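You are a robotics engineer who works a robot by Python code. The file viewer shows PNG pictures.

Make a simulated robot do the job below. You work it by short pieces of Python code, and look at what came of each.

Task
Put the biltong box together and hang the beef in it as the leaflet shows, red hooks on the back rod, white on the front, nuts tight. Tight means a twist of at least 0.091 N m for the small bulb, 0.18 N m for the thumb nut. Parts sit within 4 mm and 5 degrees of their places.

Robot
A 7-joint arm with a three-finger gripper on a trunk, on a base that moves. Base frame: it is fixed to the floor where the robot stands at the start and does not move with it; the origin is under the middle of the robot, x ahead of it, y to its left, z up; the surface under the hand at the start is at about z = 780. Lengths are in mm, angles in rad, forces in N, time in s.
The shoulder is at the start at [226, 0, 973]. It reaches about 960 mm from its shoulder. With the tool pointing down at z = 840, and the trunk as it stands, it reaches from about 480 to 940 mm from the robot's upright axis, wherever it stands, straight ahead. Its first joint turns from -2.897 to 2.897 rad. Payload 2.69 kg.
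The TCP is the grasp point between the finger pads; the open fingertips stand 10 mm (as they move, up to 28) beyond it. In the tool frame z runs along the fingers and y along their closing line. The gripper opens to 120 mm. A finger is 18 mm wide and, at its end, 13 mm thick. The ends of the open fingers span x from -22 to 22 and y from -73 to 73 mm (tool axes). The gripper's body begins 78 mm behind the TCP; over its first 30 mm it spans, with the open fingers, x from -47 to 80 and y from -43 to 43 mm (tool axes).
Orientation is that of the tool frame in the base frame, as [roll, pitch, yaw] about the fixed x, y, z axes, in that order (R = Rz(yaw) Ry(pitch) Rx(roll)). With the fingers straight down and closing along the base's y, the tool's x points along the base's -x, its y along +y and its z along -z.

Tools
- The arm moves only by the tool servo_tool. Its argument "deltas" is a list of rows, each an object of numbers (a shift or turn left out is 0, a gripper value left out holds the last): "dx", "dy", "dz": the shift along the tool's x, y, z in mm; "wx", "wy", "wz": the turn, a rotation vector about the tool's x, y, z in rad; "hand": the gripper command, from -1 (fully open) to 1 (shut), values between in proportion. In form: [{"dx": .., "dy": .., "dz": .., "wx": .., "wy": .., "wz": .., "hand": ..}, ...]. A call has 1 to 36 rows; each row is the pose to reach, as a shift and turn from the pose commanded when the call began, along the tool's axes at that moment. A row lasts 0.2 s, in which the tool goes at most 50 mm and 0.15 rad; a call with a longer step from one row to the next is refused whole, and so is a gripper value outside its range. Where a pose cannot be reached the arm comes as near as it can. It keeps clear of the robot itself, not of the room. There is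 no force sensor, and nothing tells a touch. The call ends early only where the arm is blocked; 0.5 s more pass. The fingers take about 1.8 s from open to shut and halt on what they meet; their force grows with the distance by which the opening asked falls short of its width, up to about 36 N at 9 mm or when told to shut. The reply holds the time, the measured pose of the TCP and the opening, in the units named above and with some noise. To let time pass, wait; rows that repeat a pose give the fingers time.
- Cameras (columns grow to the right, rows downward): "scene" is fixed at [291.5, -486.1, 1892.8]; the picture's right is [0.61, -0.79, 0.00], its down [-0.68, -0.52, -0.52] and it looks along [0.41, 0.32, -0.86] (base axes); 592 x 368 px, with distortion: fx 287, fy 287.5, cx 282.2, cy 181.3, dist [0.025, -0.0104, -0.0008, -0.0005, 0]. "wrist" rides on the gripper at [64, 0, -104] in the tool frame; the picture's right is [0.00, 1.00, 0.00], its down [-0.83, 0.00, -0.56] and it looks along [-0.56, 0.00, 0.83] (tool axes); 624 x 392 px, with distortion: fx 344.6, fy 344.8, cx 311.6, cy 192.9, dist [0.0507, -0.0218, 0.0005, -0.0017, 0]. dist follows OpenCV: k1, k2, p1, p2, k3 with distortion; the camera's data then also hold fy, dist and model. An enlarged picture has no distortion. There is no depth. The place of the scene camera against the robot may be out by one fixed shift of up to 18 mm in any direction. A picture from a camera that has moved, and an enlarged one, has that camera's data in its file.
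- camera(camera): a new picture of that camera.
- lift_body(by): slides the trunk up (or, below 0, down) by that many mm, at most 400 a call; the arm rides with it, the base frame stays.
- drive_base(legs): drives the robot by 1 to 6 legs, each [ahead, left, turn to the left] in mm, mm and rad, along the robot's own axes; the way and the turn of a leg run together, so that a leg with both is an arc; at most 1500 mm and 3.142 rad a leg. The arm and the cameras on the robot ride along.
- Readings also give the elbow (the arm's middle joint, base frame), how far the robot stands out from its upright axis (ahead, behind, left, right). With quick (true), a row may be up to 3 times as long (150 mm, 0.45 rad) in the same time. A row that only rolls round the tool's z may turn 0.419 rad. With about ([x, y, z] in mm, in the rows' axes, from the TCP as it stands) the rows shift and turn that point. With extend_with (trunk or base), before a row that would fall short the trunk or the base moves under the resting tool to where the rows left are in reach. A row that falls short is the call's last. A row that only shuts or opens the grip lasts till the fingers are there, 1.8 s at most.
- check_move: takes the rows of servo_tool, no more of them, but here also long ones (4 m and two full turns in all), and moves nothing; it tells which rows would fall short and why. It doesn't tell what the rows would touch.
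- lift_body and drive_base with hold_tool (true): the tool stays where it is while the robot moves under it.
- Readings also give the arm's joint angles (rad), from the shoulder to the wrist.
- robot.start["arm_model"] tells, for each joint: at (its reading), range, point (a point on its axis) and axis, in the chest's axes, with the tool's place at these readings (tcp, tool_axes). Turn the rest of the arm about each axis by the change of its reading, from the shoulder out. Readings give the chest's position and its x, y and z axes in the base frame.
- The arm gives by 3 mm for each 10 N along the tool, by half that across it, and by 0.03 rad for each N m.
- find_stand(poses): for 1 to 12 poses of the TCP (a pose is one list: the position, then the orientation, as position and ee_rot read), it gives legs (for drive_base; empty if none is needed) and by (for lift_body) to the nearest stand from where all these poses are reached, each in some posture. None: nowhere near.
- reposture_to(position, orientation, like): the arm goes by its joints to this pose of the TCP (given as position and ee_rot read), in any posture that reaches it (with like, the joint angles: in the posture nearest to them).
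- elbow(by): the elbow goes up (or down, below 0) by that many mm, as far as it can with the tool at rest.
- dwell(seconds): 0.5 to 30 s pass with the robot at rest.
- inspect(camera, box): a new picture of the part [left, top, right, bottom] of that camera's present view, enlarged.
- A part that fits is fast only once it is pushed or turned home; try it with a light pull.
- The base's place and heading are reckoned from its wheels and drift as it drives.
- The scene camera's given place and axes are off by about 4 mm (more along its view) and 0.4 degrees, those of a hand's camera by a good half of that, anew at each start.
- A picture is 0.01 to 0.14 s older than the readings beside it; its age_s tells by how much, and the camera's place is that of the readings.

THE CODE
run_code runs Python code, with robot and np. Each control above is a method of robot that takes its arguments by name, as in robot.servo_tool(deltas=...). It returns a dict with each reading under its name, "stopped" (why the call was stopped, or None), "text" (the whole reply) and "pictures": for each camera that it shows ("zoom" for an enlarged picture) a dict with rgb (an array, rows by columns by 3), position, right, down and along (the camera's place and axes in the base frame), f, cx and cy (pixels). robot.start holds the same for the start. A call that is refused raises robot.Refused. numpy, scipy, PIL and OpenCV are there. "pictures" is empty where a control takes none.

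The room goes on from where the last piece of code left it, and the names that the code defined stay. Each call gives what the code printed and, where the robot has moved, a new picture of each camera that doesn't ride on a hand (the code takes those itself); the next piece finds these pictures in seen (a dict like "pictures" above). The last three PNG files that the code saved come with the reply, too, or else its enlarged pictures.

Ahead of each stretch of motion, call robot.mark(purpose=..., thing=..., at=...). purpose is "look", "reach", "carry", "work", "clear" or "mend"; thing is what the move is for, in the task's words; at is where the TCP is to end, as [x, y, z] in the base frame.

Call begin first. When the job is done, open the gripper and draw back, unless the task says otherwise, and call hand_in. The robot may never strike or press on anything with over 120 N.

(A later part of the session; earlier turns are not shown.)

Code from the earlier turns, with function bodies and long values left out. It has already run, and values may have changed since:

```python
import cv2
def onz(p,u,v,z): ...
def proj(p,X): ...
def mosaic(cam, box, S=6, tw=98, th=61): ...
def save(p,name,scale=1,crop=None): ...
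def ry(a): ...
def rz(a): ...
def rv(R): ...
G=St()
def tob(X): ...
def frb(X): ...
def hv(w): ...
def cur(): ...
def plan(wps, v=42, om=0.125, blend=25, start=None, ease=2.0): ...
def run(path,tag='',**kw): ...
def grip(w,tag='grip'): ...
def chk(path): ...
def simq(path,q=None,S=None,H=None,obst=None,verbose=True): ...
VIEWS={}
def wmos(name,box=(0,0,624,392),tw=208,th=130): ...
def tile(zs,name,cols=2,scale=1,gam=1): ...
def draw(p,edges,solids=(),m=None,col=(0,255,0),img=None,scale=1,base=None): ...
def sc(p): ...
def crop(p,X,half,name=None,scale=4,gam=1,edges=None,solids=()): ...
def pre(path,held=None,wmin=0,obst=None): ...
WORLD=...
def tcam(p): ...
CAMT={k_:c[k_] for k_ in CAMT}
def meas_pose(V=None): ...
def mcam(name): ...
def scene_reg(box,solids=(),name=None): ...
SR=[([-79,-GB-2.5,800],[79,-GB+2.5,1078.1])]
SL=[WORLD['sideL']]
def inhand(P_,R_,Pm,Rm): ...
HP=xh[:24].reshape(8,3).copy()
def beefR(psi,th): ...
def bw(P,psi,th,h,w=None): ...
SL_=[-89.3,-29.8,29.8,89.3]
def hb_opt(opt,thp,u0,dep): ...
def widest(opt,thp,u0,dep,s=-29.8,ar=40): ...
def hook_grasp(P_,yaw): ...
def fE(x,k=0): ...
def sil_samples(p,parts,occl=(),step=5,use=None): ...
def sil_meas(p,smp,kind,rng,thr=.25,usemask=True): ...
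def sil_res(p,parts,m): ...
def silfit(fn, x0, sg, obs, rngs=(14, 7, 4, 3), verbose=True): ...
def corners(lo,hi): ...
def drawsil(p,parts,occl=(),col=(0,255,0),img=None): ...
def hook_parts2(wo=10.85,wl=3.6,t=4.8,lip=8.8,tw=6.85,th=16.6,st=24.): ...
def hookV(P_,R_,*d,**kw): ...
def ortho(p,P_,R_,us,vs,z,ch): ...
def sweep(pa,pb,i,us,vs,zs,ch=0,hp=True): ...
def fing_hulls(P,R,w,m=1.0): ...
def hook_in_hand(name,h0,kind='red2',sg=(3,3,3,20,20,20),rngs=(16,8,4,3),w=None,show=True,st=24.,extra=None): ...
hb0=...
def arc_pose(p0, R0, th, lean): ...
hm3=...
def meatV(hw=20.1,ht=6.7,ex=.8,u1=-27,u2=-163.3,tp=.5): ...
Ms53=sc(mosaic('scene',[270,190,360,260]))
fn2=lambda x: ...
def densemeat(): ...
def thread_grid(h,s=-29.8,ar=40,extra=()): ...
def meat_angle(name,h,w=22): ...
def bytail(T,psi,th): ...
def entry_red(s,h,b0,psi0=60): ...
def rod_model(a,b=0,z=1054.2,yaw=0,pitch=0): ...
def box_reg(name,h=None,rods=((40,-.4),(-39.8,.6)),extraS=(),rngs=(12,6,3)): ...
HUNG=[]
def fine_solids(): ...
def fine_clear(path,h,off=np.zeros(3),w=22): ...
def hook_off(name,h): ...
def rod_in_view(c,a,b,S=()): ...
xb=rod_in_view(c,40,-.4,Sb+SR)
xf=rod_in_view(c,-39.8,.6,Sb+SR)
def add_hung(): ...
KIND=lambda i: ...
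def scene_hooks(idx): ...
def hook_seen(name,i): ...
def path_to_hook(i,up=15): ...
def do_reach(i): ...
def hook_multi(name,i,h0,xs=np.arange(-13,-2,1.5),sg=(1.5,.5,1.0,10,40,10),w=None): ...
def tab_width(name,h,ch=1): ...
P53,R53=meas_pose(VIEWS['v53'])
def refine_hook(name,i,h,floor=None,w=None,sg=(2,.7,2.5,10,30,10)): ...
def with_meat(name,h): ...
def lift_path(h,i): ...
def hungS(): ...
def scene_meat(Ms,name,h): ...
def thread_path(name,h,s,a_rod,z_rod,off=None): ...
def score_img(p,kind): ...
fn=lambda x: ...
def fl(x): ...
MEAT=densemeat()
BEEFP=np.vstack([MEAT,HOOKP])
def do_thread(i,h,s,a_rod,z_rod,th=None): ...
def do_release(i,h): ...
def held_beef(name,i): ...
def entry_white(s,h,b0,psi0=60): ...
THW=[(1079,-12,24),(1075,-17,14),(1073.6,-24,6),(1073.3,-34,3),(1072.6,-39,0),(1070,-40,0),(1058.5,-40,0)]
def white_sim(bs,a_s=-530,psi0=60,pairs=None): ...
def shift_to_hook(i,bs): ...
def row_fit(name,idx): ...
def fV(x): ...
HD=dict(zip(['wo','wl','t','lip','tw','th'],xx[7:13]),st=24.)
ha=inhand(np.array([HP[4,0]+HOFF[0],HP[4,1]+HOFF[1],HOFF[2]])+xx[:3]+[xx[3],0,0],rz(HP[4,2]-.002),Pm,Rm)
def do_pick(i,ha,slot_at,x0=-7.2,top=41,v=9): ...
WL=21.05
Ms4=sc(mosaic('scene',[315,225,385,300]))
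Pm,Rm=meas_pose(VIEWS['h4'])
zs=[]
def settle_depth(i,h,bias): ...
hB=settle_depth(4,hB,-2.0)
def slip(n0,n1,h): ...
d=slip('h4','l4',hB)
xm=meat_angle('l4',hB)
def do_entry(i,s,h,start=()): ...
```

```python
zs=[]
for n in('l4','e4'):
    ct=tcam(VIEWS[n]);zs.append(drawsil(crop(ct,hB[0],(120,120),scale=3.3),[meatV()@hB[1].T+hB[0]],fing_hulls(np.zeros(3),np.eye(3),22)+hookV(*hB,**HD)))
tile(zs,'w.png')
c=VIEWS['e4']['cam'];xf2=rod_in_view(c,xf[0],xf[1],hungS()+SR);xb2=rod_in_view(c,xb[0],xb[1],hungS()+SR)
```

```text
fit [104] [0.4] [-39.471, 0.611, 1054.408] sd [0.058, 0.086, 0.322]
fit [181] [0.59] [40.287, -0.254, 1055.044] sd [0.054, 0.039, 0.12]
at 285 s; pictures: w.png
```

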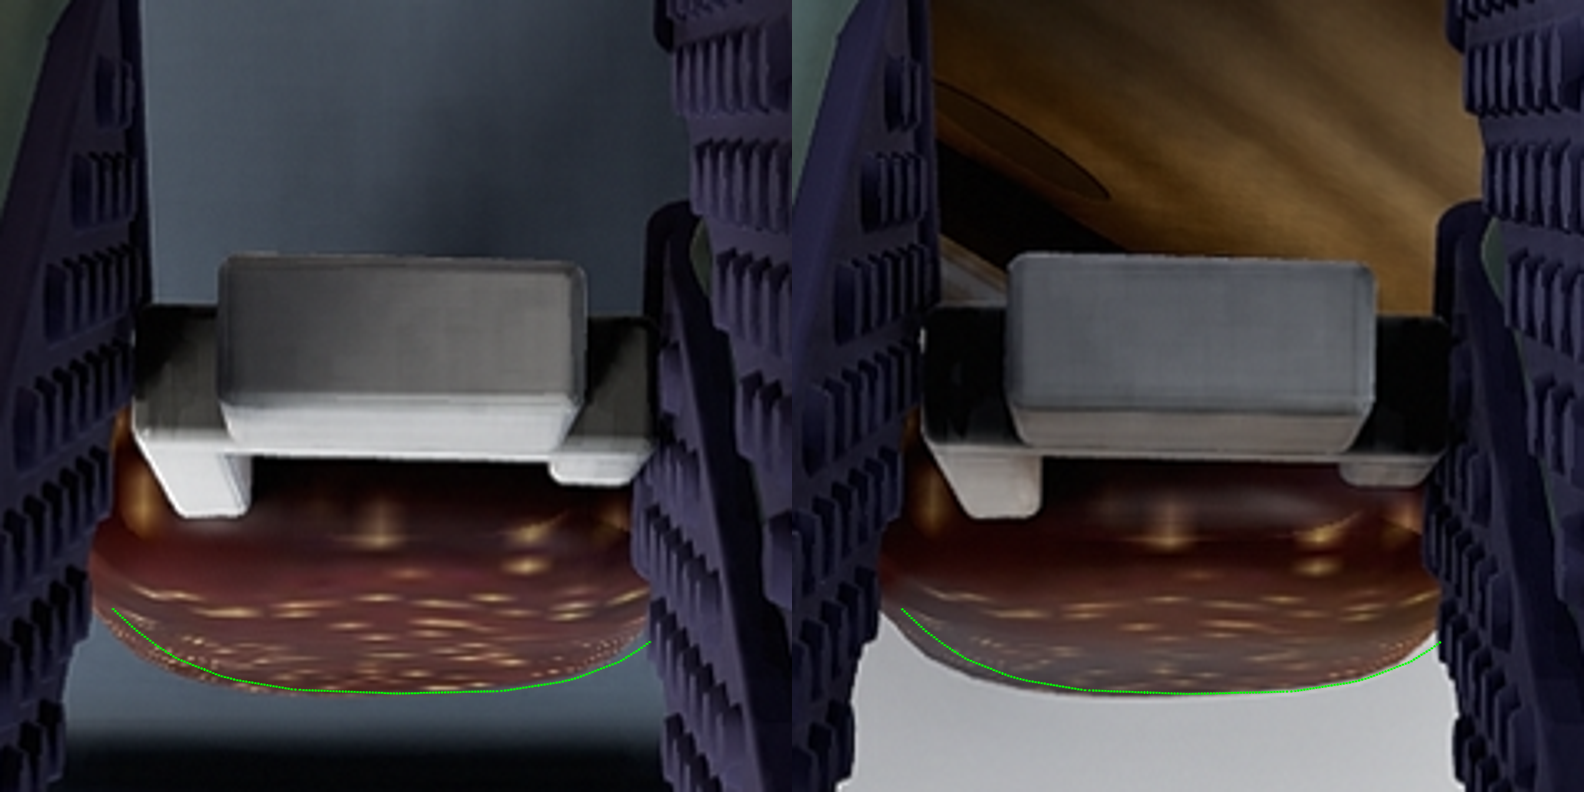

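```python
hB=(hB[0],hB[1]@rz(-.011));xf=np.array([-39.6,.4,1054.3])
def do_threadW(i,h,s,a_rod,z_rod,psi_end=0,tilt=0,dzc=0):
    off=hook_off('e%d'%i,h)+[0,.3,.6]
    W=[bw(np.array([a_+(a_rod+40),s,z_+z_rod-1054+(dzc if z_>1071 else 0)])-off,ps+psi_end*(z_<1073),90-tilt*(z_<1071),h) for z_,a_,ps in THW]
    path=plan(W,v=6,om=.075,blend=1.2,ease=1.5);fine_clear(path,h,off);r=pre(path,wmin=22);assert 'every row' in r['text']
    assert run(path,'thread');V=wmos('t%d'%i);c,E,S=box_reg('t%d'%i,h,rods=(tuple(xb),tuple(xf)),extraS=hungS());save(c,'w.png',1.3,crop=(600,250,1250,900))
    slip('e%d'%i,'t%d'%i,h)
    X=V['tP']+V['tR']@h[0];print('hook',X,np.degrees(rv(V['tR']@h[1]@beefR(0,90).T)),'off',hook_off('t%d'%i,h));return X
X=do_threadW(4,hB,SL_[0]+xf[1],xf[0],xf[2])
```

```text
fine (fingers,beef) [(15.4, 7.2), (10.6, 7.3), (7.1, 7.8), (6.6, 6.6), (6.0, 6.4), (5.1, 4.7), (3.8, 4.1), (3.3, 2.9), (2.8, 2.8), (4.3, 3.8), (4.5, 3.1), (4.5, 2.8), (4.5, 0.9)]
sim: rows 13 maxerr 0.1 0.000 forearm axis clear 54 FL row 12 margins [2.47, 0.53, 1.67, 0.93, 1.28, 0.32, 2.69] q [-0.36, 1.53, 0.85, 1.55, 1.38, 1.67, 0.31] E [-183.  295. 1032.]
clear: ['fing/rodF -0.3@8', 'fing/FR 13.1@10', 'fing/sideR 16.6@4', 'fing/tab0 18.6@2', 'knuck/rodF 20.7@12', 'fing/rodB 24.7@2', 'fing/meat0 40.6@4']
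check: every row is in reach
thread t=287.7 tcp(box) [ -41.3  -83.5 1081.4] err [-2.5 -0.7  0.4] rerr(mrad) [-4.8  1.4  4.1] w=22.0 q=[-0.36, 1.5, 0.84, 1.57, 1.4, 1.68, 0.3] E [-181.  294. 1031.] chestz 1039 stop=None
reg n=680 med=0.78 in=0.57 x=[-1.5 -0.6  2.4 -1.3 -0.6  2.5] sd=[0.1 0.1 0.1 0.7 0.7 0.3]
 true tool [ -40.2  -83.6 1083.5] true-cmd [-1.4 -0.8  2.5] [-1.3 -0.6  2.5] true-meas [ 1.  -0.   2.1] [ 3.5 -2.  -1.6]
hook picture shift px [0 0] 0.86
hook [ -40.4  -88.7 1059.7] [-0.1 -0.   0.1] off [-1.4 -0.8  2.5]
at 288 s; pictures: scene, w.png
```

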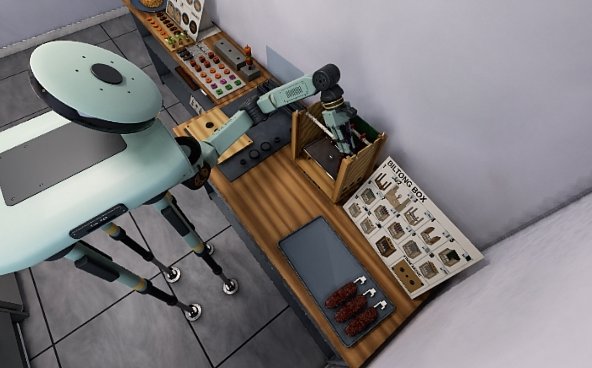

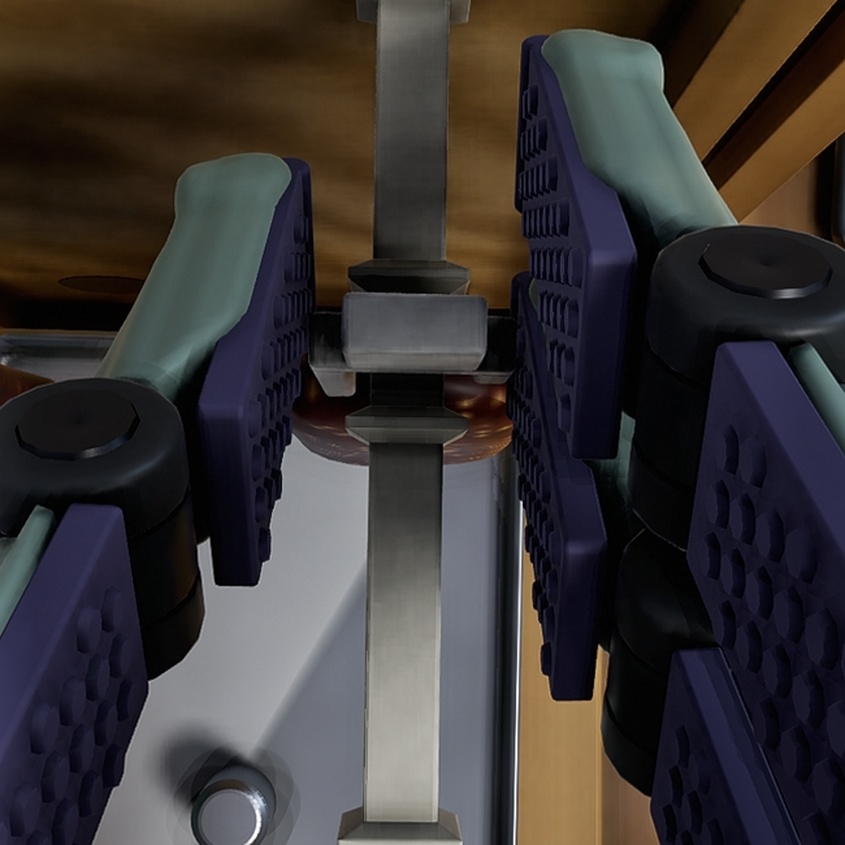

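```python
def do_releaseW(i,h,X,w=30):
    p,R=cur();robot.mark(purpose='clear',thing='beef with white hook',at=frb(p-R[:,2]*36).tolist())
    grip(w,'release');V=wmos('r%d'%i,box=(208,0,416,260))
    tile([crop(tcam(VIEWS[n%i]),h[0],(150,150),scale=2.2) for n in('t%d','r%d')],'r.png');HUNG.append((X[0],X[1]));add_hung()
do_releaseW(4,hB,X)
Ms=sc(mosaic('scene',[240,60,380,200]));save(Ms,'s.png',1.1)
print('elbow',tob(G.E),'axis dist to post top corner',)
simq([(cur()[0],cur()[1],0)])
```

```text
release t=288.9 tcp(box) [ -40.2  -84.  1079. ] err [-1.4 -1.2 -2. ] rerr(mrad) [-4.8  1.4  4.1] w=30.1 q=[-0.36, 1.5, 0.84, 1.57, 1.4, 1.67, 0.3] E [-183.  296. 1028.] chestz 1039 stop=None
elbow [-183.3  296.2 1027.8] axis dist to post top corner
sim: rows 1 maxerr 0.0 0.000 forearm axis clear 54 FL row 0 margins [2.51, 0.66, 1.72, 1.0, 1.46, 0.33, 2.69] q [-0.36, 1.5, 0.85, 1.56, 1.4, 1.68, 0.31] E [-182.  294. 1032.]
at 289 s; pictures: scene, r.png, s.png
```

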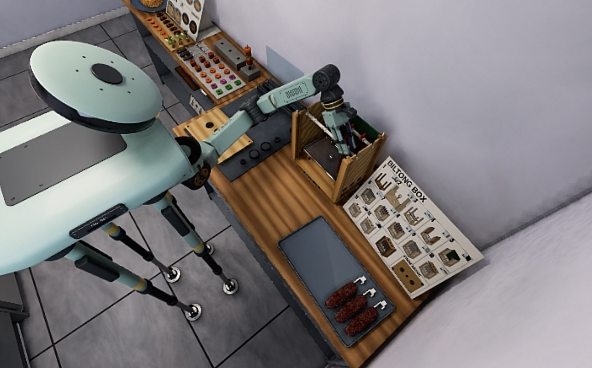

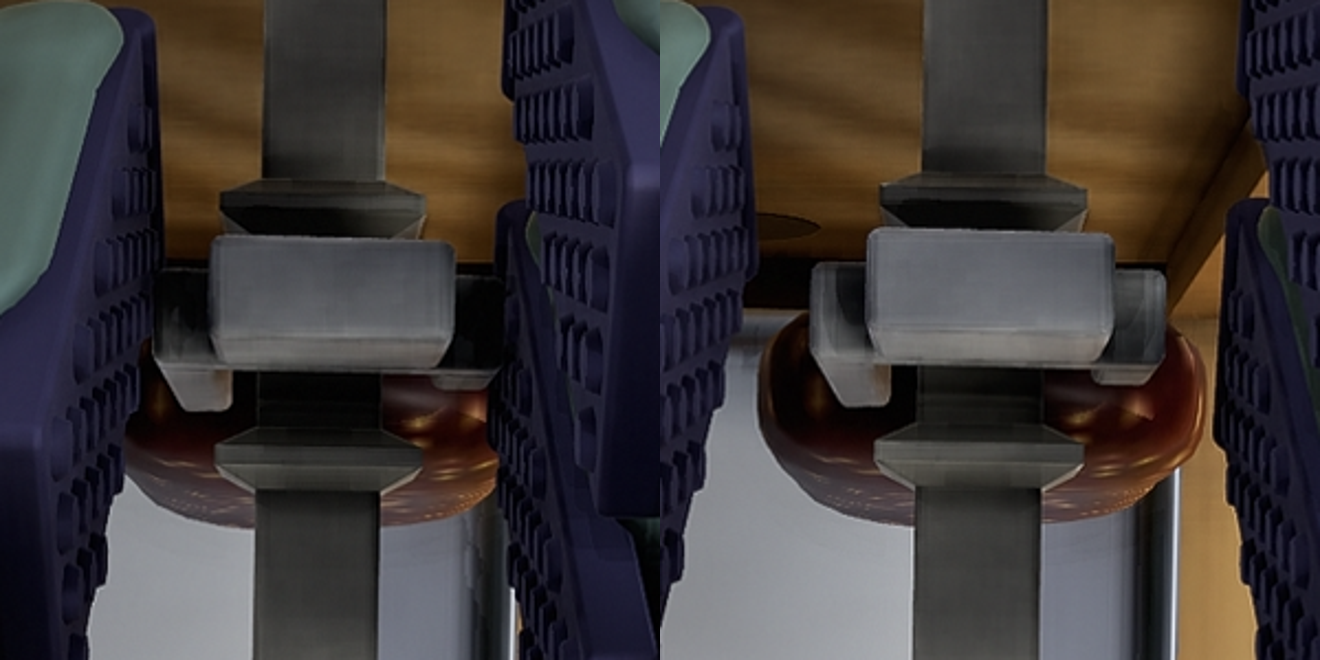

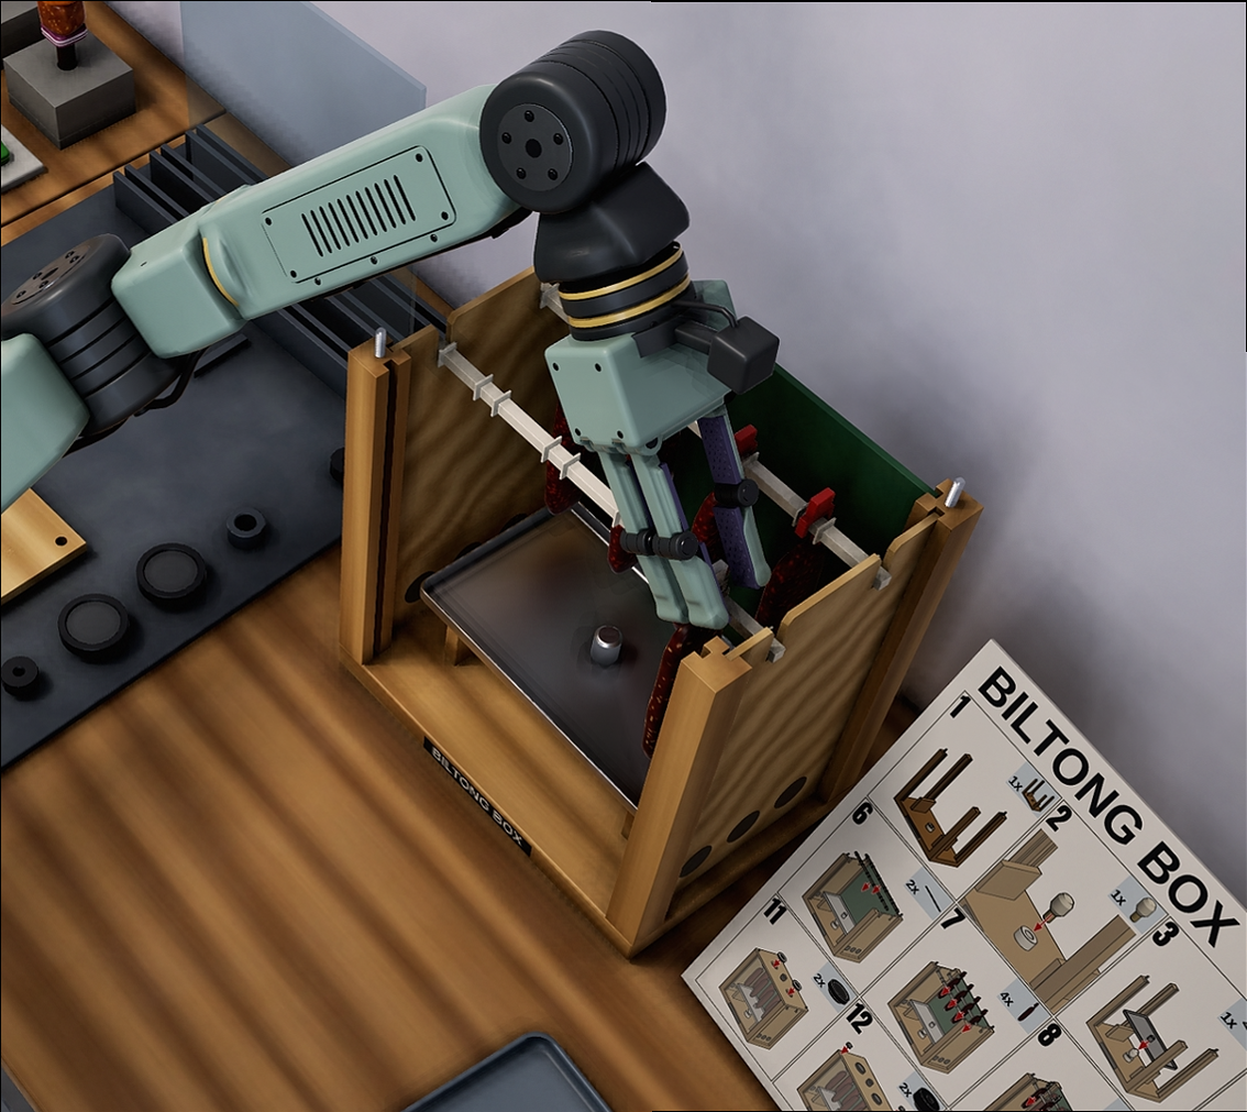

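```python
M,hx=scene_hooks((5,6,7));HOFF=np.array([-.3,1.5,787.3]);U0=7.2
ha=do_reach(5)
if abs(ha[0][0]+7.2)<3.5 and abs(ha[0][1])<3 and abs(ha[0][2]-37.7)<3:
    hB=do_pick(5,ha,[-40,SL_[1]+7,1083],x0=-6.8);hB=settle_depth(5,hB,-2.0)
```

```text
hook 5 101 [ 0.2 -0.1 -1.9]
hook 6 108 [ 0.  -0.2  2.2]
hook 7 109 [ 0.  -0.2  3.2]
sim: rows 23 maxerr 0.1 0.000 forearm axis clear 60 FL row 0 margins [2.08, 0.26, 0.98, 0.65, 1.34, 0.23, 1.59] q [0.78, 1.62, 1.59, 0.71, 1.52, 1.6, -1.41] E [-297.  -84. 1050.]
clear: ['fing/tab4 6.6@0', 'fing/rodF 7.6@0', 'fing/FR 11.2@0', 'fing/table 14.1@22', 'fing/meat4 16.8@0', 'fing/sideR 19.0@0', 'knuck/rodF 24.1@0']
check: every row is in reach
to hook t=293.9 tcp(box) [-231.3 -438.5  823.2] err [-1.4  0.5 -1.8] rerr(mrad) [ 3.4 -3.3 -1.7] w=30.1 q=[0.78, 1.64, 1.63, 0.71, 1.48, 1.58, -1.4] E [-299.  -84. 1050.] chestz 1037 stop=None
sil [197] [0.29] [-0.32, -0.81, 1.56, -1.78, -0.39, 3.43] sd [0.15, 0.03, 0.32, 3.73, 3.93, 2.01]
 in hand [-6.99, -0.67, 37.75]
down t=295.0 tcp(box) [-231.5 -439.6  808.4] err [-1.5 -1.1 -0.8] rerr(mrad) [ 3.4 -3.3 -2.4] w=30.1 q=[0.77, 1.62, 1.64, 0.72, 1.49, 1.56, -1.41] E [-295.  -84. 1048.] chestz 1037 stop=None
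sil [218] [0.28] [0.78, -0.32, 0.45, -2.21, -0.67, 5.34] sd [0.13, 0.02, 0.26, 3.63, 3.87, 1.88]
 in hand [-6.02, -0.47, 22.35]
check: every row is in reach
pinch t=295.6 tcp(box) [-231.4 -439.6  808.5] err [-1.4 -1.1 -0.7] rerr(mrad) [ 2.5 -1.2 -1.4] w=22.0 q=[0.77, 1.62, 1.64, 0.72, 1.49, 1.56, -1.41] E [-295.  -84. 1048.] chestz 1037 stop=None
swing t=298.9 tcp(box) [-269.4 -436.8  910. ] err [-1.1 -1.2 -1.3] rerr(mrad) [-1.7 -1.8 -1.1] w=22.0 q=[0.82, 1.72, 1.52, 0.61, 1.35, 1.75, -1.39] E [-313.  -90. 1088.] chestz 1037 stop=None
[12, 41, 46, 46, 28, 26, 3, 3]
sil [78] [0.56] [0.05, -0.0, -0.09, -1.08, -0.18, 1.08] sd [0.46, 0.07, 0.79, 5.99, 3.75, 4.3]
 in hand [-9.5, -0.14, 23.99]
sil [155] [0.65] [0.39, 0.0, -0.74, -2.97, -0.46, 2.75] sd [0.57, 0.05, 0.98, 5.05, 3.73, 3.75]
 refined [-9.11, -0.14, 23.26] [ -0.5 -50.4   0.3]
sil [27] [0.77] [-31.05, -12.82] sd [0.95, 3.18]
HELD [-9.08, -0.14, 23.27] pivot 52.1 lowest 778.0 d1 -0.8
sil [218] [0.28] [0.98, -0.47, 0.35, -2.21, -0.66, 5.32] sd [0.13, 0.02, 0.26, 3.63, 3.87, 1.88]
 in hand [-6.02, -0.47, 22.35]
sil [26] [0.58] [-1.08, -6.63] sd [0.87, 3.6]
floor 778.2 low 778.0 df -0.3 -> [-8.51, -0.13, 22.29] pivot 52.2
at 299 s; pictures: scene, w.png
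```

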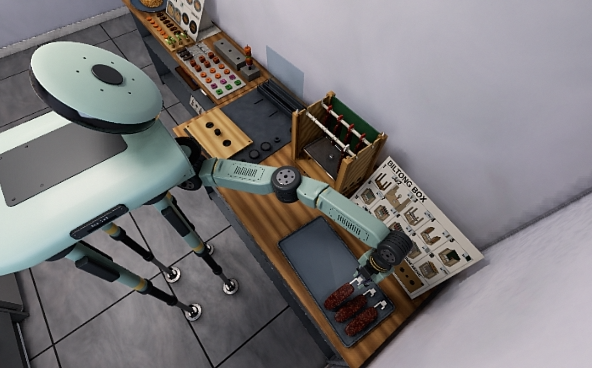

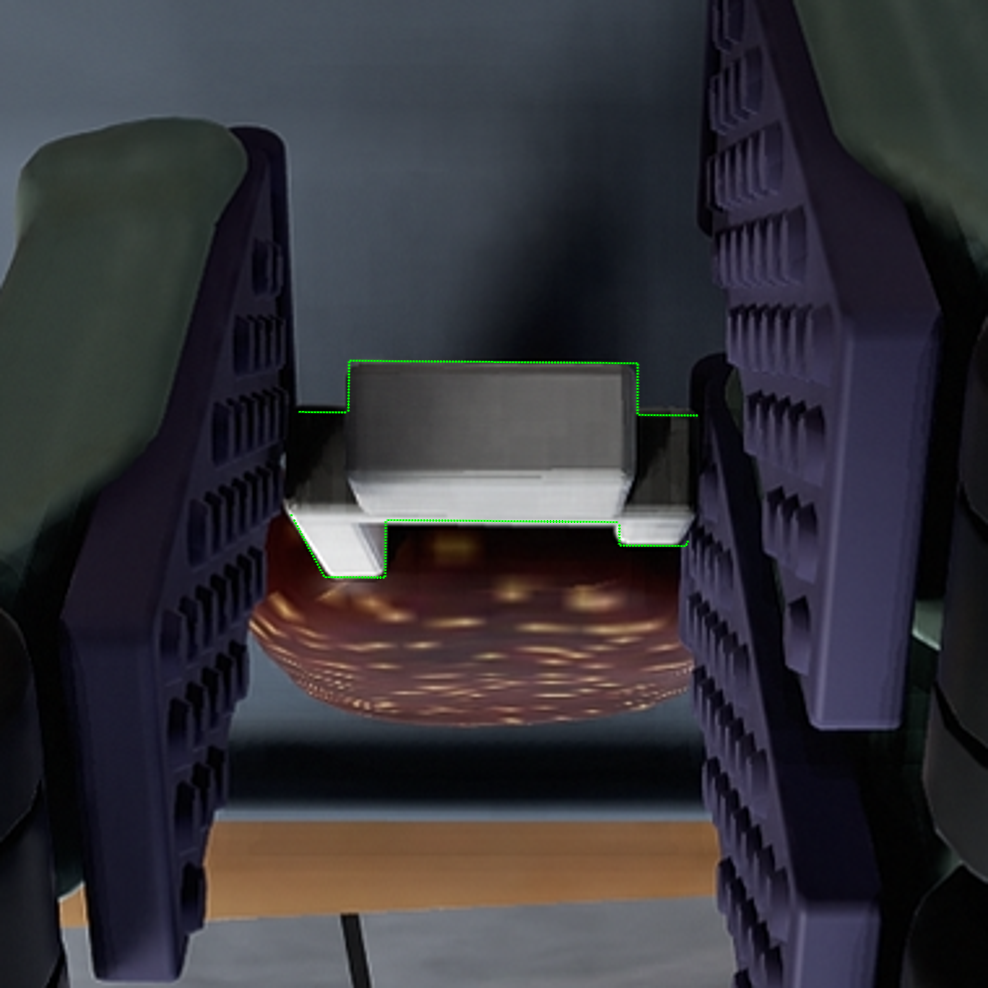

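```python
hB=(hB[0]+[-.17,0,.3],hB[1])
do_entry(5,SL_[1],hB,start=lift_path(hB,5));d=slip('h5','e5',hB)
if d<1.5: X=do_threadW(5,hB,SL_[1]+xf[1],xf[0],xf[2],dzc=.4)
```

```text
sim: rows 32 maxerr 0.0 0.000 forearm axis clear 113 FL row 31 margins [2.04, 0.0, 1.01, 0.51, 1.18, 0.21, 1.36] q [-0.52, 1.59, 0.86, 1.71, 1.55, 1.62, -0.16] E [-203.  348. 1060.]
clear: ['held/table -1.5@0', 'held/rodF 8.4@30', 'held/meat1 10.5@29', 'fing/rodF 15.1@31', 'fing/tab1 21.0@31', 'held/rodB 24.6@28', 'held/tab1 24.7@28']
check: every row is in reach
carry t=305.7 tcp(box) [ -12.7  -24.7 1111.2] err [-0.1 -0.9  0. ] rerr(mrad) [ 0.8  2.1 -3.9] w=22.0 q=[-0.52, 1.6, 0.86, 1.71, 1.54, 1.61, -0.15] E [-205.  349. 1063.] chestz 1036 stop=None
reg n=767 med=0.69 in=0.60 x=[-0.8 -1.5  0.5  2.9  2.  -3.8] sd=[0.1 0.2 0.1 0.9 0.4 0.3]
 true tool [ -13.6  -25.  1111.6] true-cmd [-1.1 -1.2  0.5] [ 2.9  2.  -3.8] true-meas [-1.  -0.3  0.5] [ 2.1 -0.1  0.1]
hook [ -10.2  -30.9 1088.5] off [-1.2 -1.1  0.5]
hook picture shift px [0 0] 0.9
fine (fingers,beef) [(14.4, 6.5), (9.8, 7.1), (7.6, 7.4), (7.0, 6.3), (5.0, 6.0), (3.2, 4.3), (2.0, 3.8), (1.6, 2.6), (1.1, 2.7), (4.2, 3.8), (4.5, 3.1), (4.4, 2.7), (4.4, 0.9)]
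sim: rows 13 maxerr 0.1 0.000 forearm axis clear 88 FL row 12 margins [2.34, 0.57, 1.7, 0.86, 1.33, 0.28, 2.64] q [-0.48, 1.49, 0.83, 1.61, 1.34, 1.71, 0.37] E [-198.  338. 1024.]
clear: ['fing/rodF -0.2@8', 'fing/tab1 18.0@2', 'knuck/rodF 20.4@12', 'fing/rodB 25.2@2', 'fing/tab4 28.6@4', 'fing/meat1 40.7@4', 'knuck/tab2 44.4@4']
check: every row is in reach
thread t=308.5 tcp(box) [ -38.7  -23.7 1081.4] err [-0.2 -2.1  0.5] rerr(mrad) [-4.2 -5.  -0.3] w=22.0 q=[-0.49, 1.49, 0.83, 1.62, 1.33, 1.7, 0.37] E [-199.  338. 1024.] chestz 1036 stop=None
reg n=693 med=0.69 in=0.64 x=[-1.7 -1.8  2.2  1.6 -5.5  1. ] sd=[0.1 0.2 0.1 1.2 0.4 0.4]
 true tool [ -39.6  -23.1 1083.1] true-cmd [-1.1 -1.6  2.2] [ 1.6 -5.5  1. ] true-meas [-0.9  0.5  1.8] [ 5.8 -0.4  1.2]
hook picture shift px [0 0] 0.92
hook [ -39.4  -30.1 1060. ] [ 0.1 -0.3  0.1] off [-0.9 -1.5  2.2]
at 309 s; pictures: scene, w.png
```

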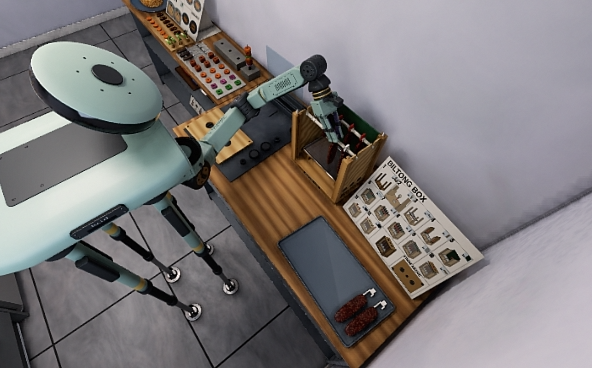

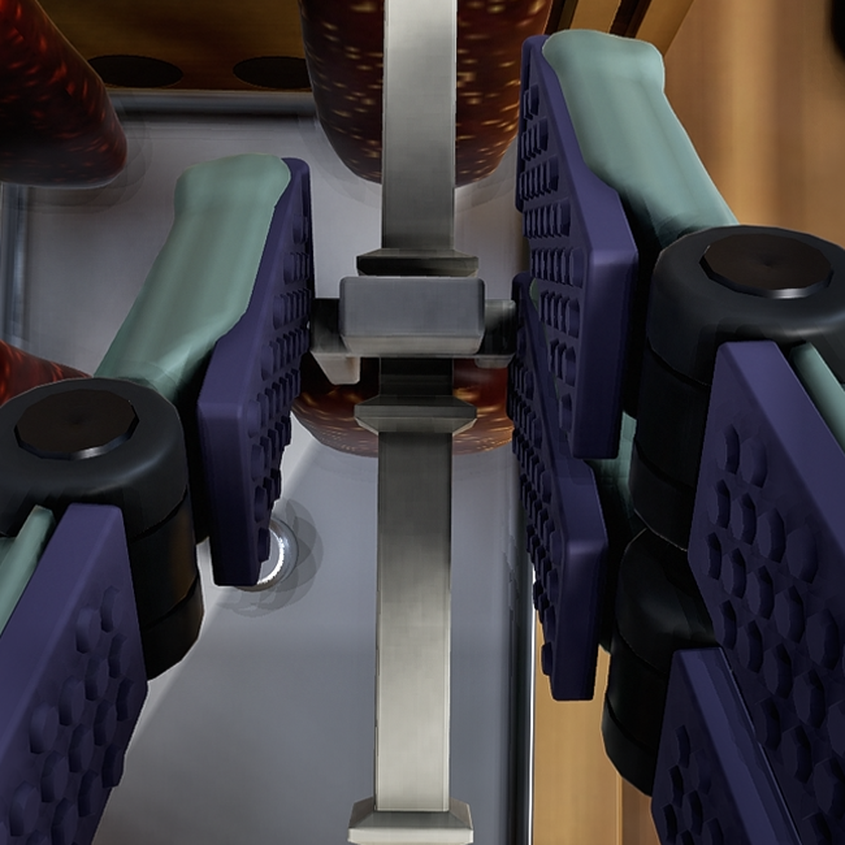

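```python
do_releaseW(5,hB,X)
V=shift_to_hook(6,87);x=row_fit('d6',(6,7));Pm,Rm=meas_pose(V)
ha=inhand(np.array([HP[6,0]+HOFF[0],HP[6,1]+HOFF[1],HOFF[2]])+x[:3],rz(HP[6,2]-.002+x[3]/1000),Pm,Rm);print(ha[0])
```

```text
release t=309.5 tcp(box) [ -39.2  -22.5 1081.8] err [-0.7 -0.9  0.9] rerr(mrad) [0.8 2.2 0.1] w=30.2 q=[-0.49, 1.49, 0.83, 1.61, 1.33, 1.71, 0.37] E [-198.  338. 1027.] chestz 1036 stop=None
sim: rows 22 maxerr 0.0 0.000 forearm axis clear 95 FL row 0 margins [2.31, 0.18, 0.9, 0.7, 1.49, 0.23, 1.45] q [0.55, 1.75, 1.66, 1.09, 1.37, 1.57, -1.56] E [-245.  -23. 1092.]
clear: ['fing/rodF 7.1@0', 'fing/tab5 7.1@0', 'fing/meat5 16.9@0', 'knuck/rodF 23.8@0', 'knuck/tab5 29.2@0', 'fing/tab4 32.3@0', 'fing/meat1 38.8@0']
check: every row is in reach
out t=314.4 tcp(box) [-235.6 -385.6  862.7] err [-2.2 -0.9 -2.3] rerr(mrad) [-0.7 -1.   0. ] w=30.2 q=[0.55, 1.74, 1.66, 1.09, 1.38, 1.57, -1.56] E [-244.  -25. 1096.] chestz 1039 stop=None
sim: rows 1 maxerr 0.0 0.000 forearm axis clear 144 FR row 0 margins [2.31, 0.42, 0.9, 1.06, 1.49, 0.44, 1.44] q [0.55, 1.75, 1.66, 1.1, 1.37, 1.57, -1.56] E [-244. -128. 1094.]
drive t=316.1 tcp(box) [-236.7 -488.2  863.3] err [-0.  -0.1 -1.7] rerr(mrad) [-0.8 -2.9 -1.8] w=30.2 q=[0.55, 1.75, 1.66, 1.09, 1.38, 1.57, -1.56] E [-248. -129. 1093.] chestz 1039 stop=None
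 stand [-757.7   88.5] hd 0.09 leg [  -2.  -104.8    0. ]
sil [211] [0.26] [-0.85, 0.52, -1.53, 1.4] sd [0.07, 0.03, 0.16, 1.19]
[-5.5  0.8 77.7]
at 316 s; pictures: scene, r.png, w.png
```

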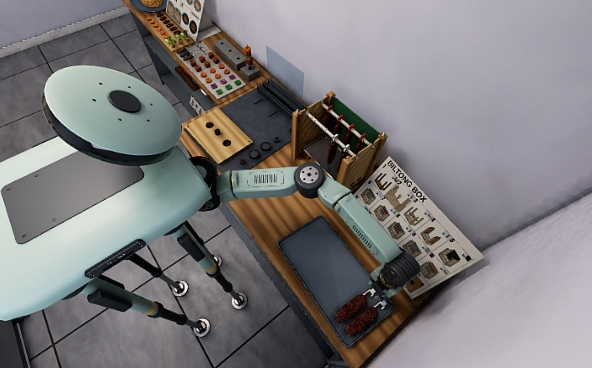

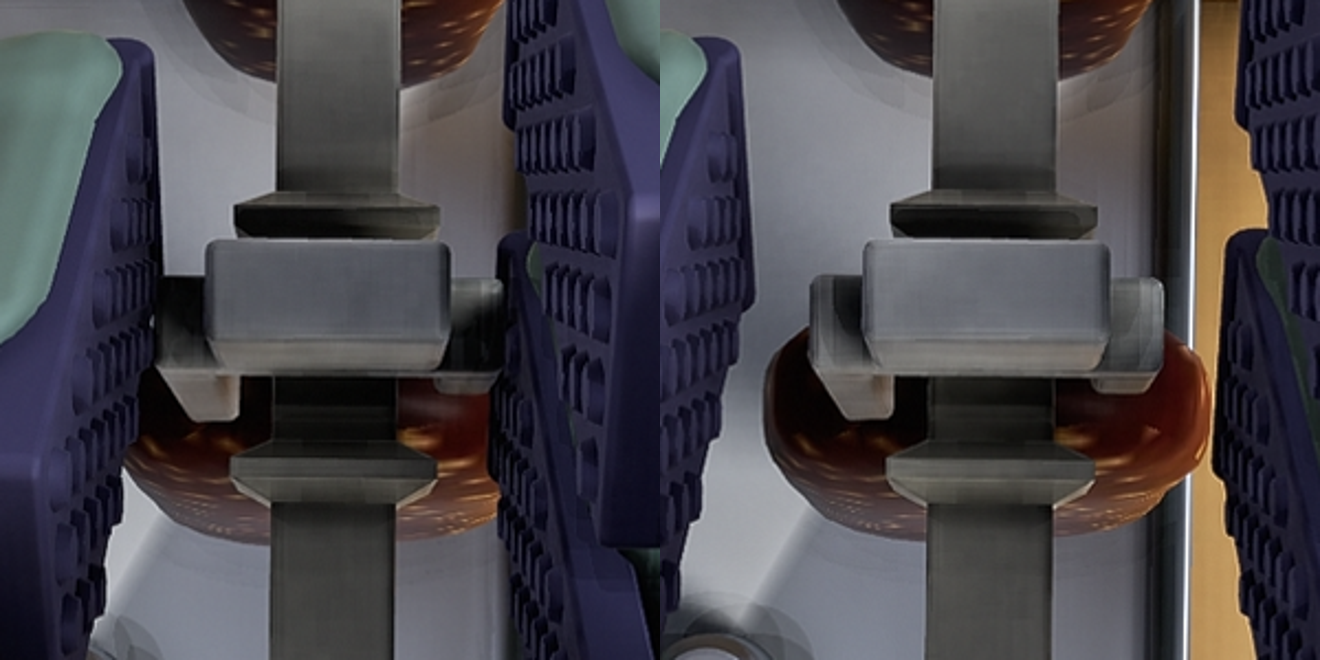

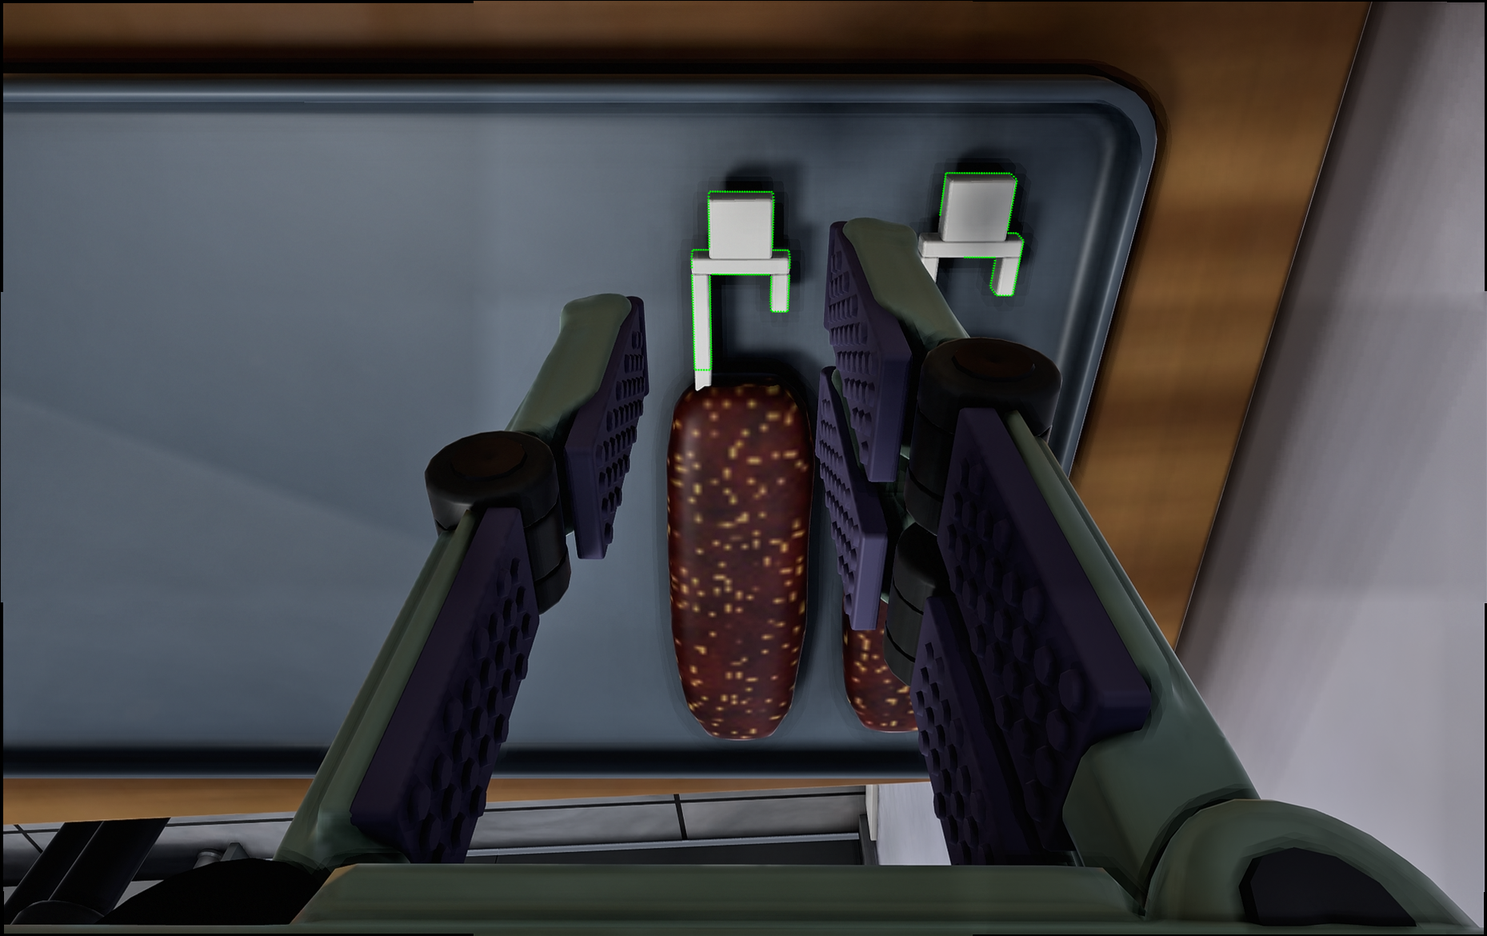

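```python
c=mcam('d6');print('table edge',onz(c,1368/.8,5/.8,779),onz(c,1178/.8,645/.8,779),WORLD['rwall'])
hB=do_pick(6,ha,[-40,SL_[2]+7,1083],x0=-6.9,v=16);hB=settle_depth(6,hB,-1.5)
```

```text
table edge [-198.2 -617.1  779. ] [-378.1 -618.7  779. ] ([-2000, -800, 0], [300, -640, 2000])
down t=317.5 tcp(box) [-235.1 -490.6  810.7] err [-0.5 -1.   3. ] rerr(mrad) [0.  2.5 1.1] w=30.2 q=[0.55, 1.68, 1.71, 1.1, 1.42, 1.5, -1.56] E [-244. -130. 1066.] chestz 1039 stop=None
sil [212] [0.33] [0.13, -0.22, 2.01, -1.79, -0.79, 7.33] sd [0.14, 0.02, 0.27, 3.63, 3.87, 1.9]
 in hand [-6.77, -0.37, 23.91]
correct [ 0.1 -0.2  2. ]
trim t=318.2 tcp(box) [-234.6 -490.1  810.1] err [-0.2 -0.7  4.2] rerr(mrad) [-0.1  0.5  1.1] w=30.2 q=[0.55, 1.68, 1.71, 1.1, 1.42, 1.5, -1.56] E [-244. -130. 1066.] chestz 1039 stop=None
sil [216] [0.31] [0.18, -0.22, 0.77, -1.64, -0.93, 7.12] sd [0.13, 0.02, 0.26, 3.64, 3.87, 1.87]
 in hand [-6.72, -0.37, 22.67]
check: every row is in reach
pinch t=318.8 tcp(box) [-234.5 -490.2  810.1] err [-0.  -0.8  4.2] rerr(mrad) [-0.1  0.5  1.1] w=22.0 q=[0.55, 1.68, 1.71, 1.1, 1.42, 1.5, -1.56] E [-244. -130. 1066.] chestz 1039 stop=None
swing t=322.1 tcp(box) [-273.1 -488.   911.2] err [-0.4 -1.7  3.2] rerr(mrad) [2.2 2.4 3.8] w=22.0 q=[0.57, 1.76, 1.57, 1.03, 1.23, 1.68, -1.55] E [-252. -132. 1102.] chestz 1039 stop=None
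[54, 59, 59, 24, 24, 4, 12, 10]
sil [71] [0.13] [-0.1, -0.02, 0.15, -0.97, 1.36, -0.79] sd [0.5, 0.08, 0.8, 6.1, 5.09, 4.44]
 in hand [-11.81, -0.16, 24.24]
sil [147] [0.13] [-0.46, 0.02, 0.74, -0.46, 2.92, -1.57] sd [0.58, 0.05, 0.93, 4.76, 4.72, 3.48]
 refined [-12.27, -0.14, 24.98] [ -0.1 -49.7  -0.3]
sil [26] [0.6] [-53.17, -10.59] sd [0.91, 3.45]
HELD [-12.26, -0.14, 24.98] pivot 52.9 lowest 776.0 d1 0.9
sil [216] [0.32] [0.28, -0.37, 0.67, -1.64, -0.92, 7.11] sd [0.13, 0.02, 0.26, 3.64, 3.87, 1.87]
 in hand [-6.72, -0.37, 22.67]
sil [25] [0.64] [-1.83, -9.41] sd [0.89, 3.73]
floor 778.5 low 776.0 df -3.4 -> [-11.01, -0.13, 22.89] pivot 53.0
at 322 s; pictures: scene, w.png
```

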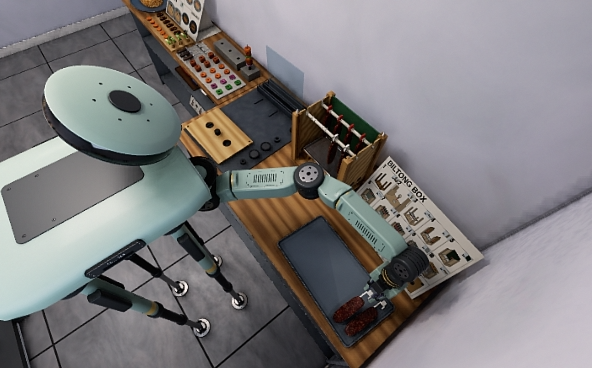

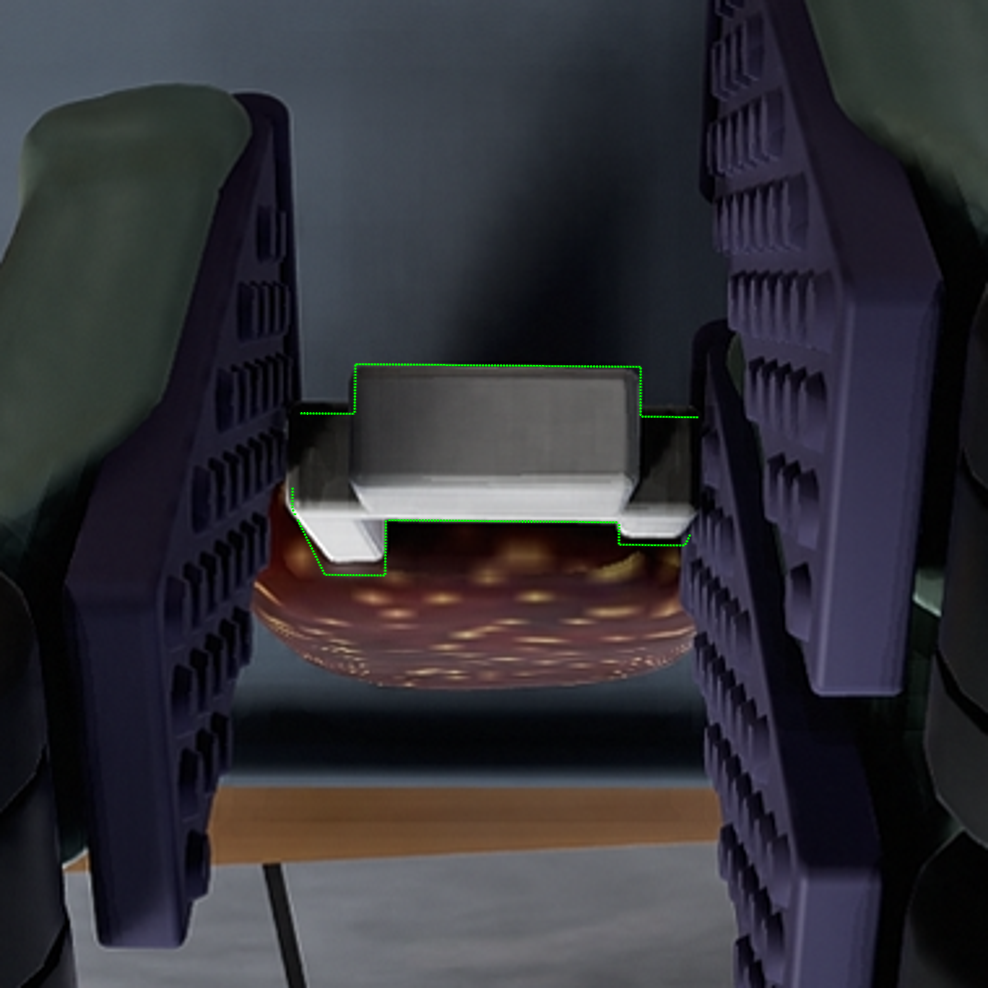

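```python
G.cP=G.cP+np.array([-.5,-.7,4.0])
hB=(hB[0],hB[1]@rz(-.005))
assert run(plan(lift_path(hB,6),v=14,om=.06,blend=5),'lift');wmos('l6',box=(208,0,416,260))
d=slip('h6','l6',hB);xm=meat_angle('l6',hB)
if d<1.5 and abs(xm[0])<15:
    do_entry(6,SL_[2],hB);d=slip('h6','e6',hB)
    if d<1.5 and np.abs(hook_off('e6',hB)).max()<4: X=do_threadW(6,hB,SL_[2]+xf[1],xf[0],xf[2],dzc=-.2)
```

```text
lift t=323.8 tcp(box) [-279.1 -486.2  950.4] err [ 0.4  0.3 -1.7] rerr(mrad) [-3.1  3.   1.3] w=22.0 q=[0.57, 1.86, 1.59, 1.13, 1.28, 1.67, -1.64] E [-258. -128. 1137.] chestz 1039 stop=None
hook picture shift px [0 0] 1.0
sil [27] [0.64] [0.03, -3.64] sd [0.87, 3.33]
sim: rows 32 maxerr 0.1 0.000 forearm axis clear 118 FL row 31 margins [2.0, 0.0, 0.98, 0.39, 1.23, 0.1, 1.3] q [-0.72, 1.45, 0.67, 1.7, 1.5, 1.83, 0.08] E [-247.  311. 1019.]
clear: ['held/rodF 8.4@30', 'held/meat2 10.6@29', 'fing/rodF 17.0@31', 'held/table 17.3@0', 'fing/tab2 21.2@31', 'held/rodB 24.6@28', 'held/tab2 24.9@28']
check: every row is in reach
carry t=330.4 tcp(box) [ -10.3   33.8 1112.4] err [ 1.1 -0.4 -0.5] rerr(mrad) [-2.4 -1.8  1.8] w=22.0 q=[-0.84, 1.56, 0.83, 1.7, 1.36, 1.67, 0.11] E [-275.  340. 1057.] chestz 1039 stop=None
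reg n=884 med=0.68 in=0.64 x=[ 0.4 -1.2  0.1  5.4 -2.8  2.7] sd=[0.1 0.2 0.1 0.8 0.4 0.3]
 true tool [ -10.7   33.6 1113. ] true-cmd [ 0.7 -0.5  0. ] [ 5.4 -2.8  2.7] true-meas [-0.4 -0.2  0.6] [ 7.8 -1.   1. ]
hook [  -8.2   29.4 1088. ] off [ 0.8 -0.4  0. ]
hook picture shift px [-1  0] 0.87
fine (fingers,beef) [(15.9, 8.2), (11.1, 7.8), (8.0, 7.7), (7.5, 6.6), (6.8, 6.6), (5.3, 4.8), (4.0, 4.3), (3.6, 2.9), (3.1, 2.9), (4.5, 3.8), (4.5, 3.1), (4.4, 2.7), (4.4, 0.9)]
sim: rows 13 maxerr 0.0 0.000 forearm axis clear 113 FL row 12 margins [2.02, 0.6, 1.74, 0.87, 1.51, 0.16, 2.42] q [-0.78, 1.48, 0.8, 1.59, 1.19, 1.84, 0.59] E [-258.  325. 1025.]
clear: ['fing/rodF 1.6@8', 'fing/tab2 19.3@2', 'knuck/rodF 23.5@12', 'fing/rodB 27.0@2', 'fing/tab5 27.7@4', 'body/studF 34.9@12', 'fing/meat2 42.5@4']
check: every row is in reach
thread t=333.3 tcp(box) [ -39.4   34.4 1081.6] err [ 0.9 -0.9 -1.5] rerr(mrad) [-4.9 -2.8  2.2] w=22.0 q=[-0.87, 1.57, 0.93, 1.59, 1.08, 1.72, 0.64] E [-277.  344. 1056.] chestz 1039 stop=None
reg n=701 med=0.68 in=0.67 x=[ 0.2 -1.2  0.2  4.2 -5.1  4.1] sd=[0.1 0.2 0.1 1.2 0.4 0.5]
 true tool [ -39.5   34.6 1083.3] true-cmd [ 0.9 -0.7  0.2] [ 4.2 -5.1  4.1] true-meas [-0.1  0.2  1.7] [ 9.2 -2.3  2. ]
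hook picture shift px [0 0] 0.86
hook [ -39.4   29.7 1058.3] [ 0.2 -0.3  0.2] off [ 1.  -0.6  0.2]
at 333 s; pictures: scene, w.png
```

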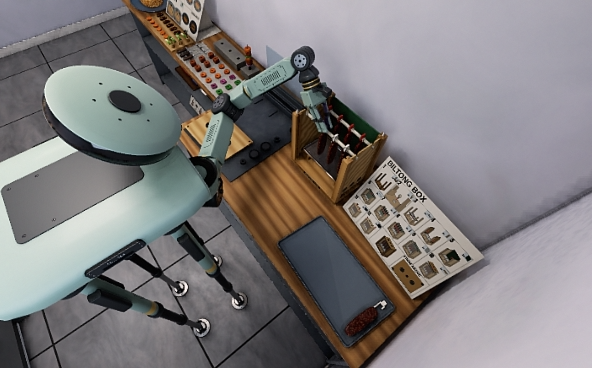

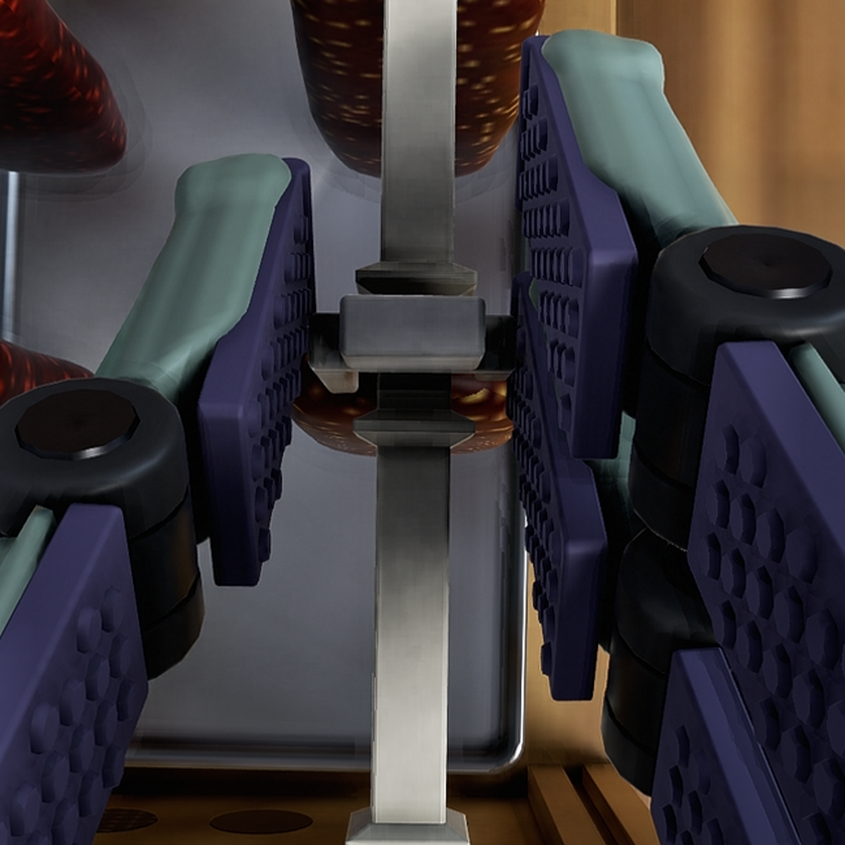

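```python
do_releaseW(6,hB,X)
c=mcam('d6');P7=np.array([HP[7,0]+HOFF[0],HP[7,1]+HOFF[1],0])+[-.85,.52,0];R7=rz(HP[7,2])
q=crop(c,P7+R7@[5,-22,783],(150,130),scale=4,gam=.7);im=q['rgb'].copy()
for v_,z_,col in((-24,778,(0,255,0)),(-28,778,(0,255,0)),(-32,778,(0,255,0))):
    a_,b_=proj(q,[P7+R7@[u_,v_,z_] for u_ in(-5,0)]);cv2.line(im,tuple(a_.astype(int)),tuple(b_.astype(int)),col,1)
save(im,'w.png')
M=sc(mosaic('scene',[340,285,410,335]));P7=np.array([HP[7,0]+.1,HP[7,1]-.2,0]);q=crop(M,P7+R7@[0,-22,783],60,scale=7,gam=.7);im=q['rgb'].copy()
for v_,z_,col in((-24,780,(0,255,0)),(-28,780,(0,255,0)),(-32,780,(0,255,0))):
    a_,b_=proj(q,[P7+R7@[u_,v_,z_] for u_ in(-5,0)]);cv2.line(im,tuple(a_.astype(int)),tuple(b_.astype(int)),col,1)
save(im,'s.png')
```

```text
release t=333.9 tcp(box) [ -39.4   34.4 1081.7] err [ 0.9 -0.9 -1.4] rerr(mrad) [-4.9 -2.8  2.2] w=30.1 q=[-0.87, 1.57, 0.93, 1.59, 1.08, 1.72, 0.64] E [-277.  344. 1056.] chestz 1039 stop=None
at 334 s; pictures: scene, r.png, w.png, s.png
```

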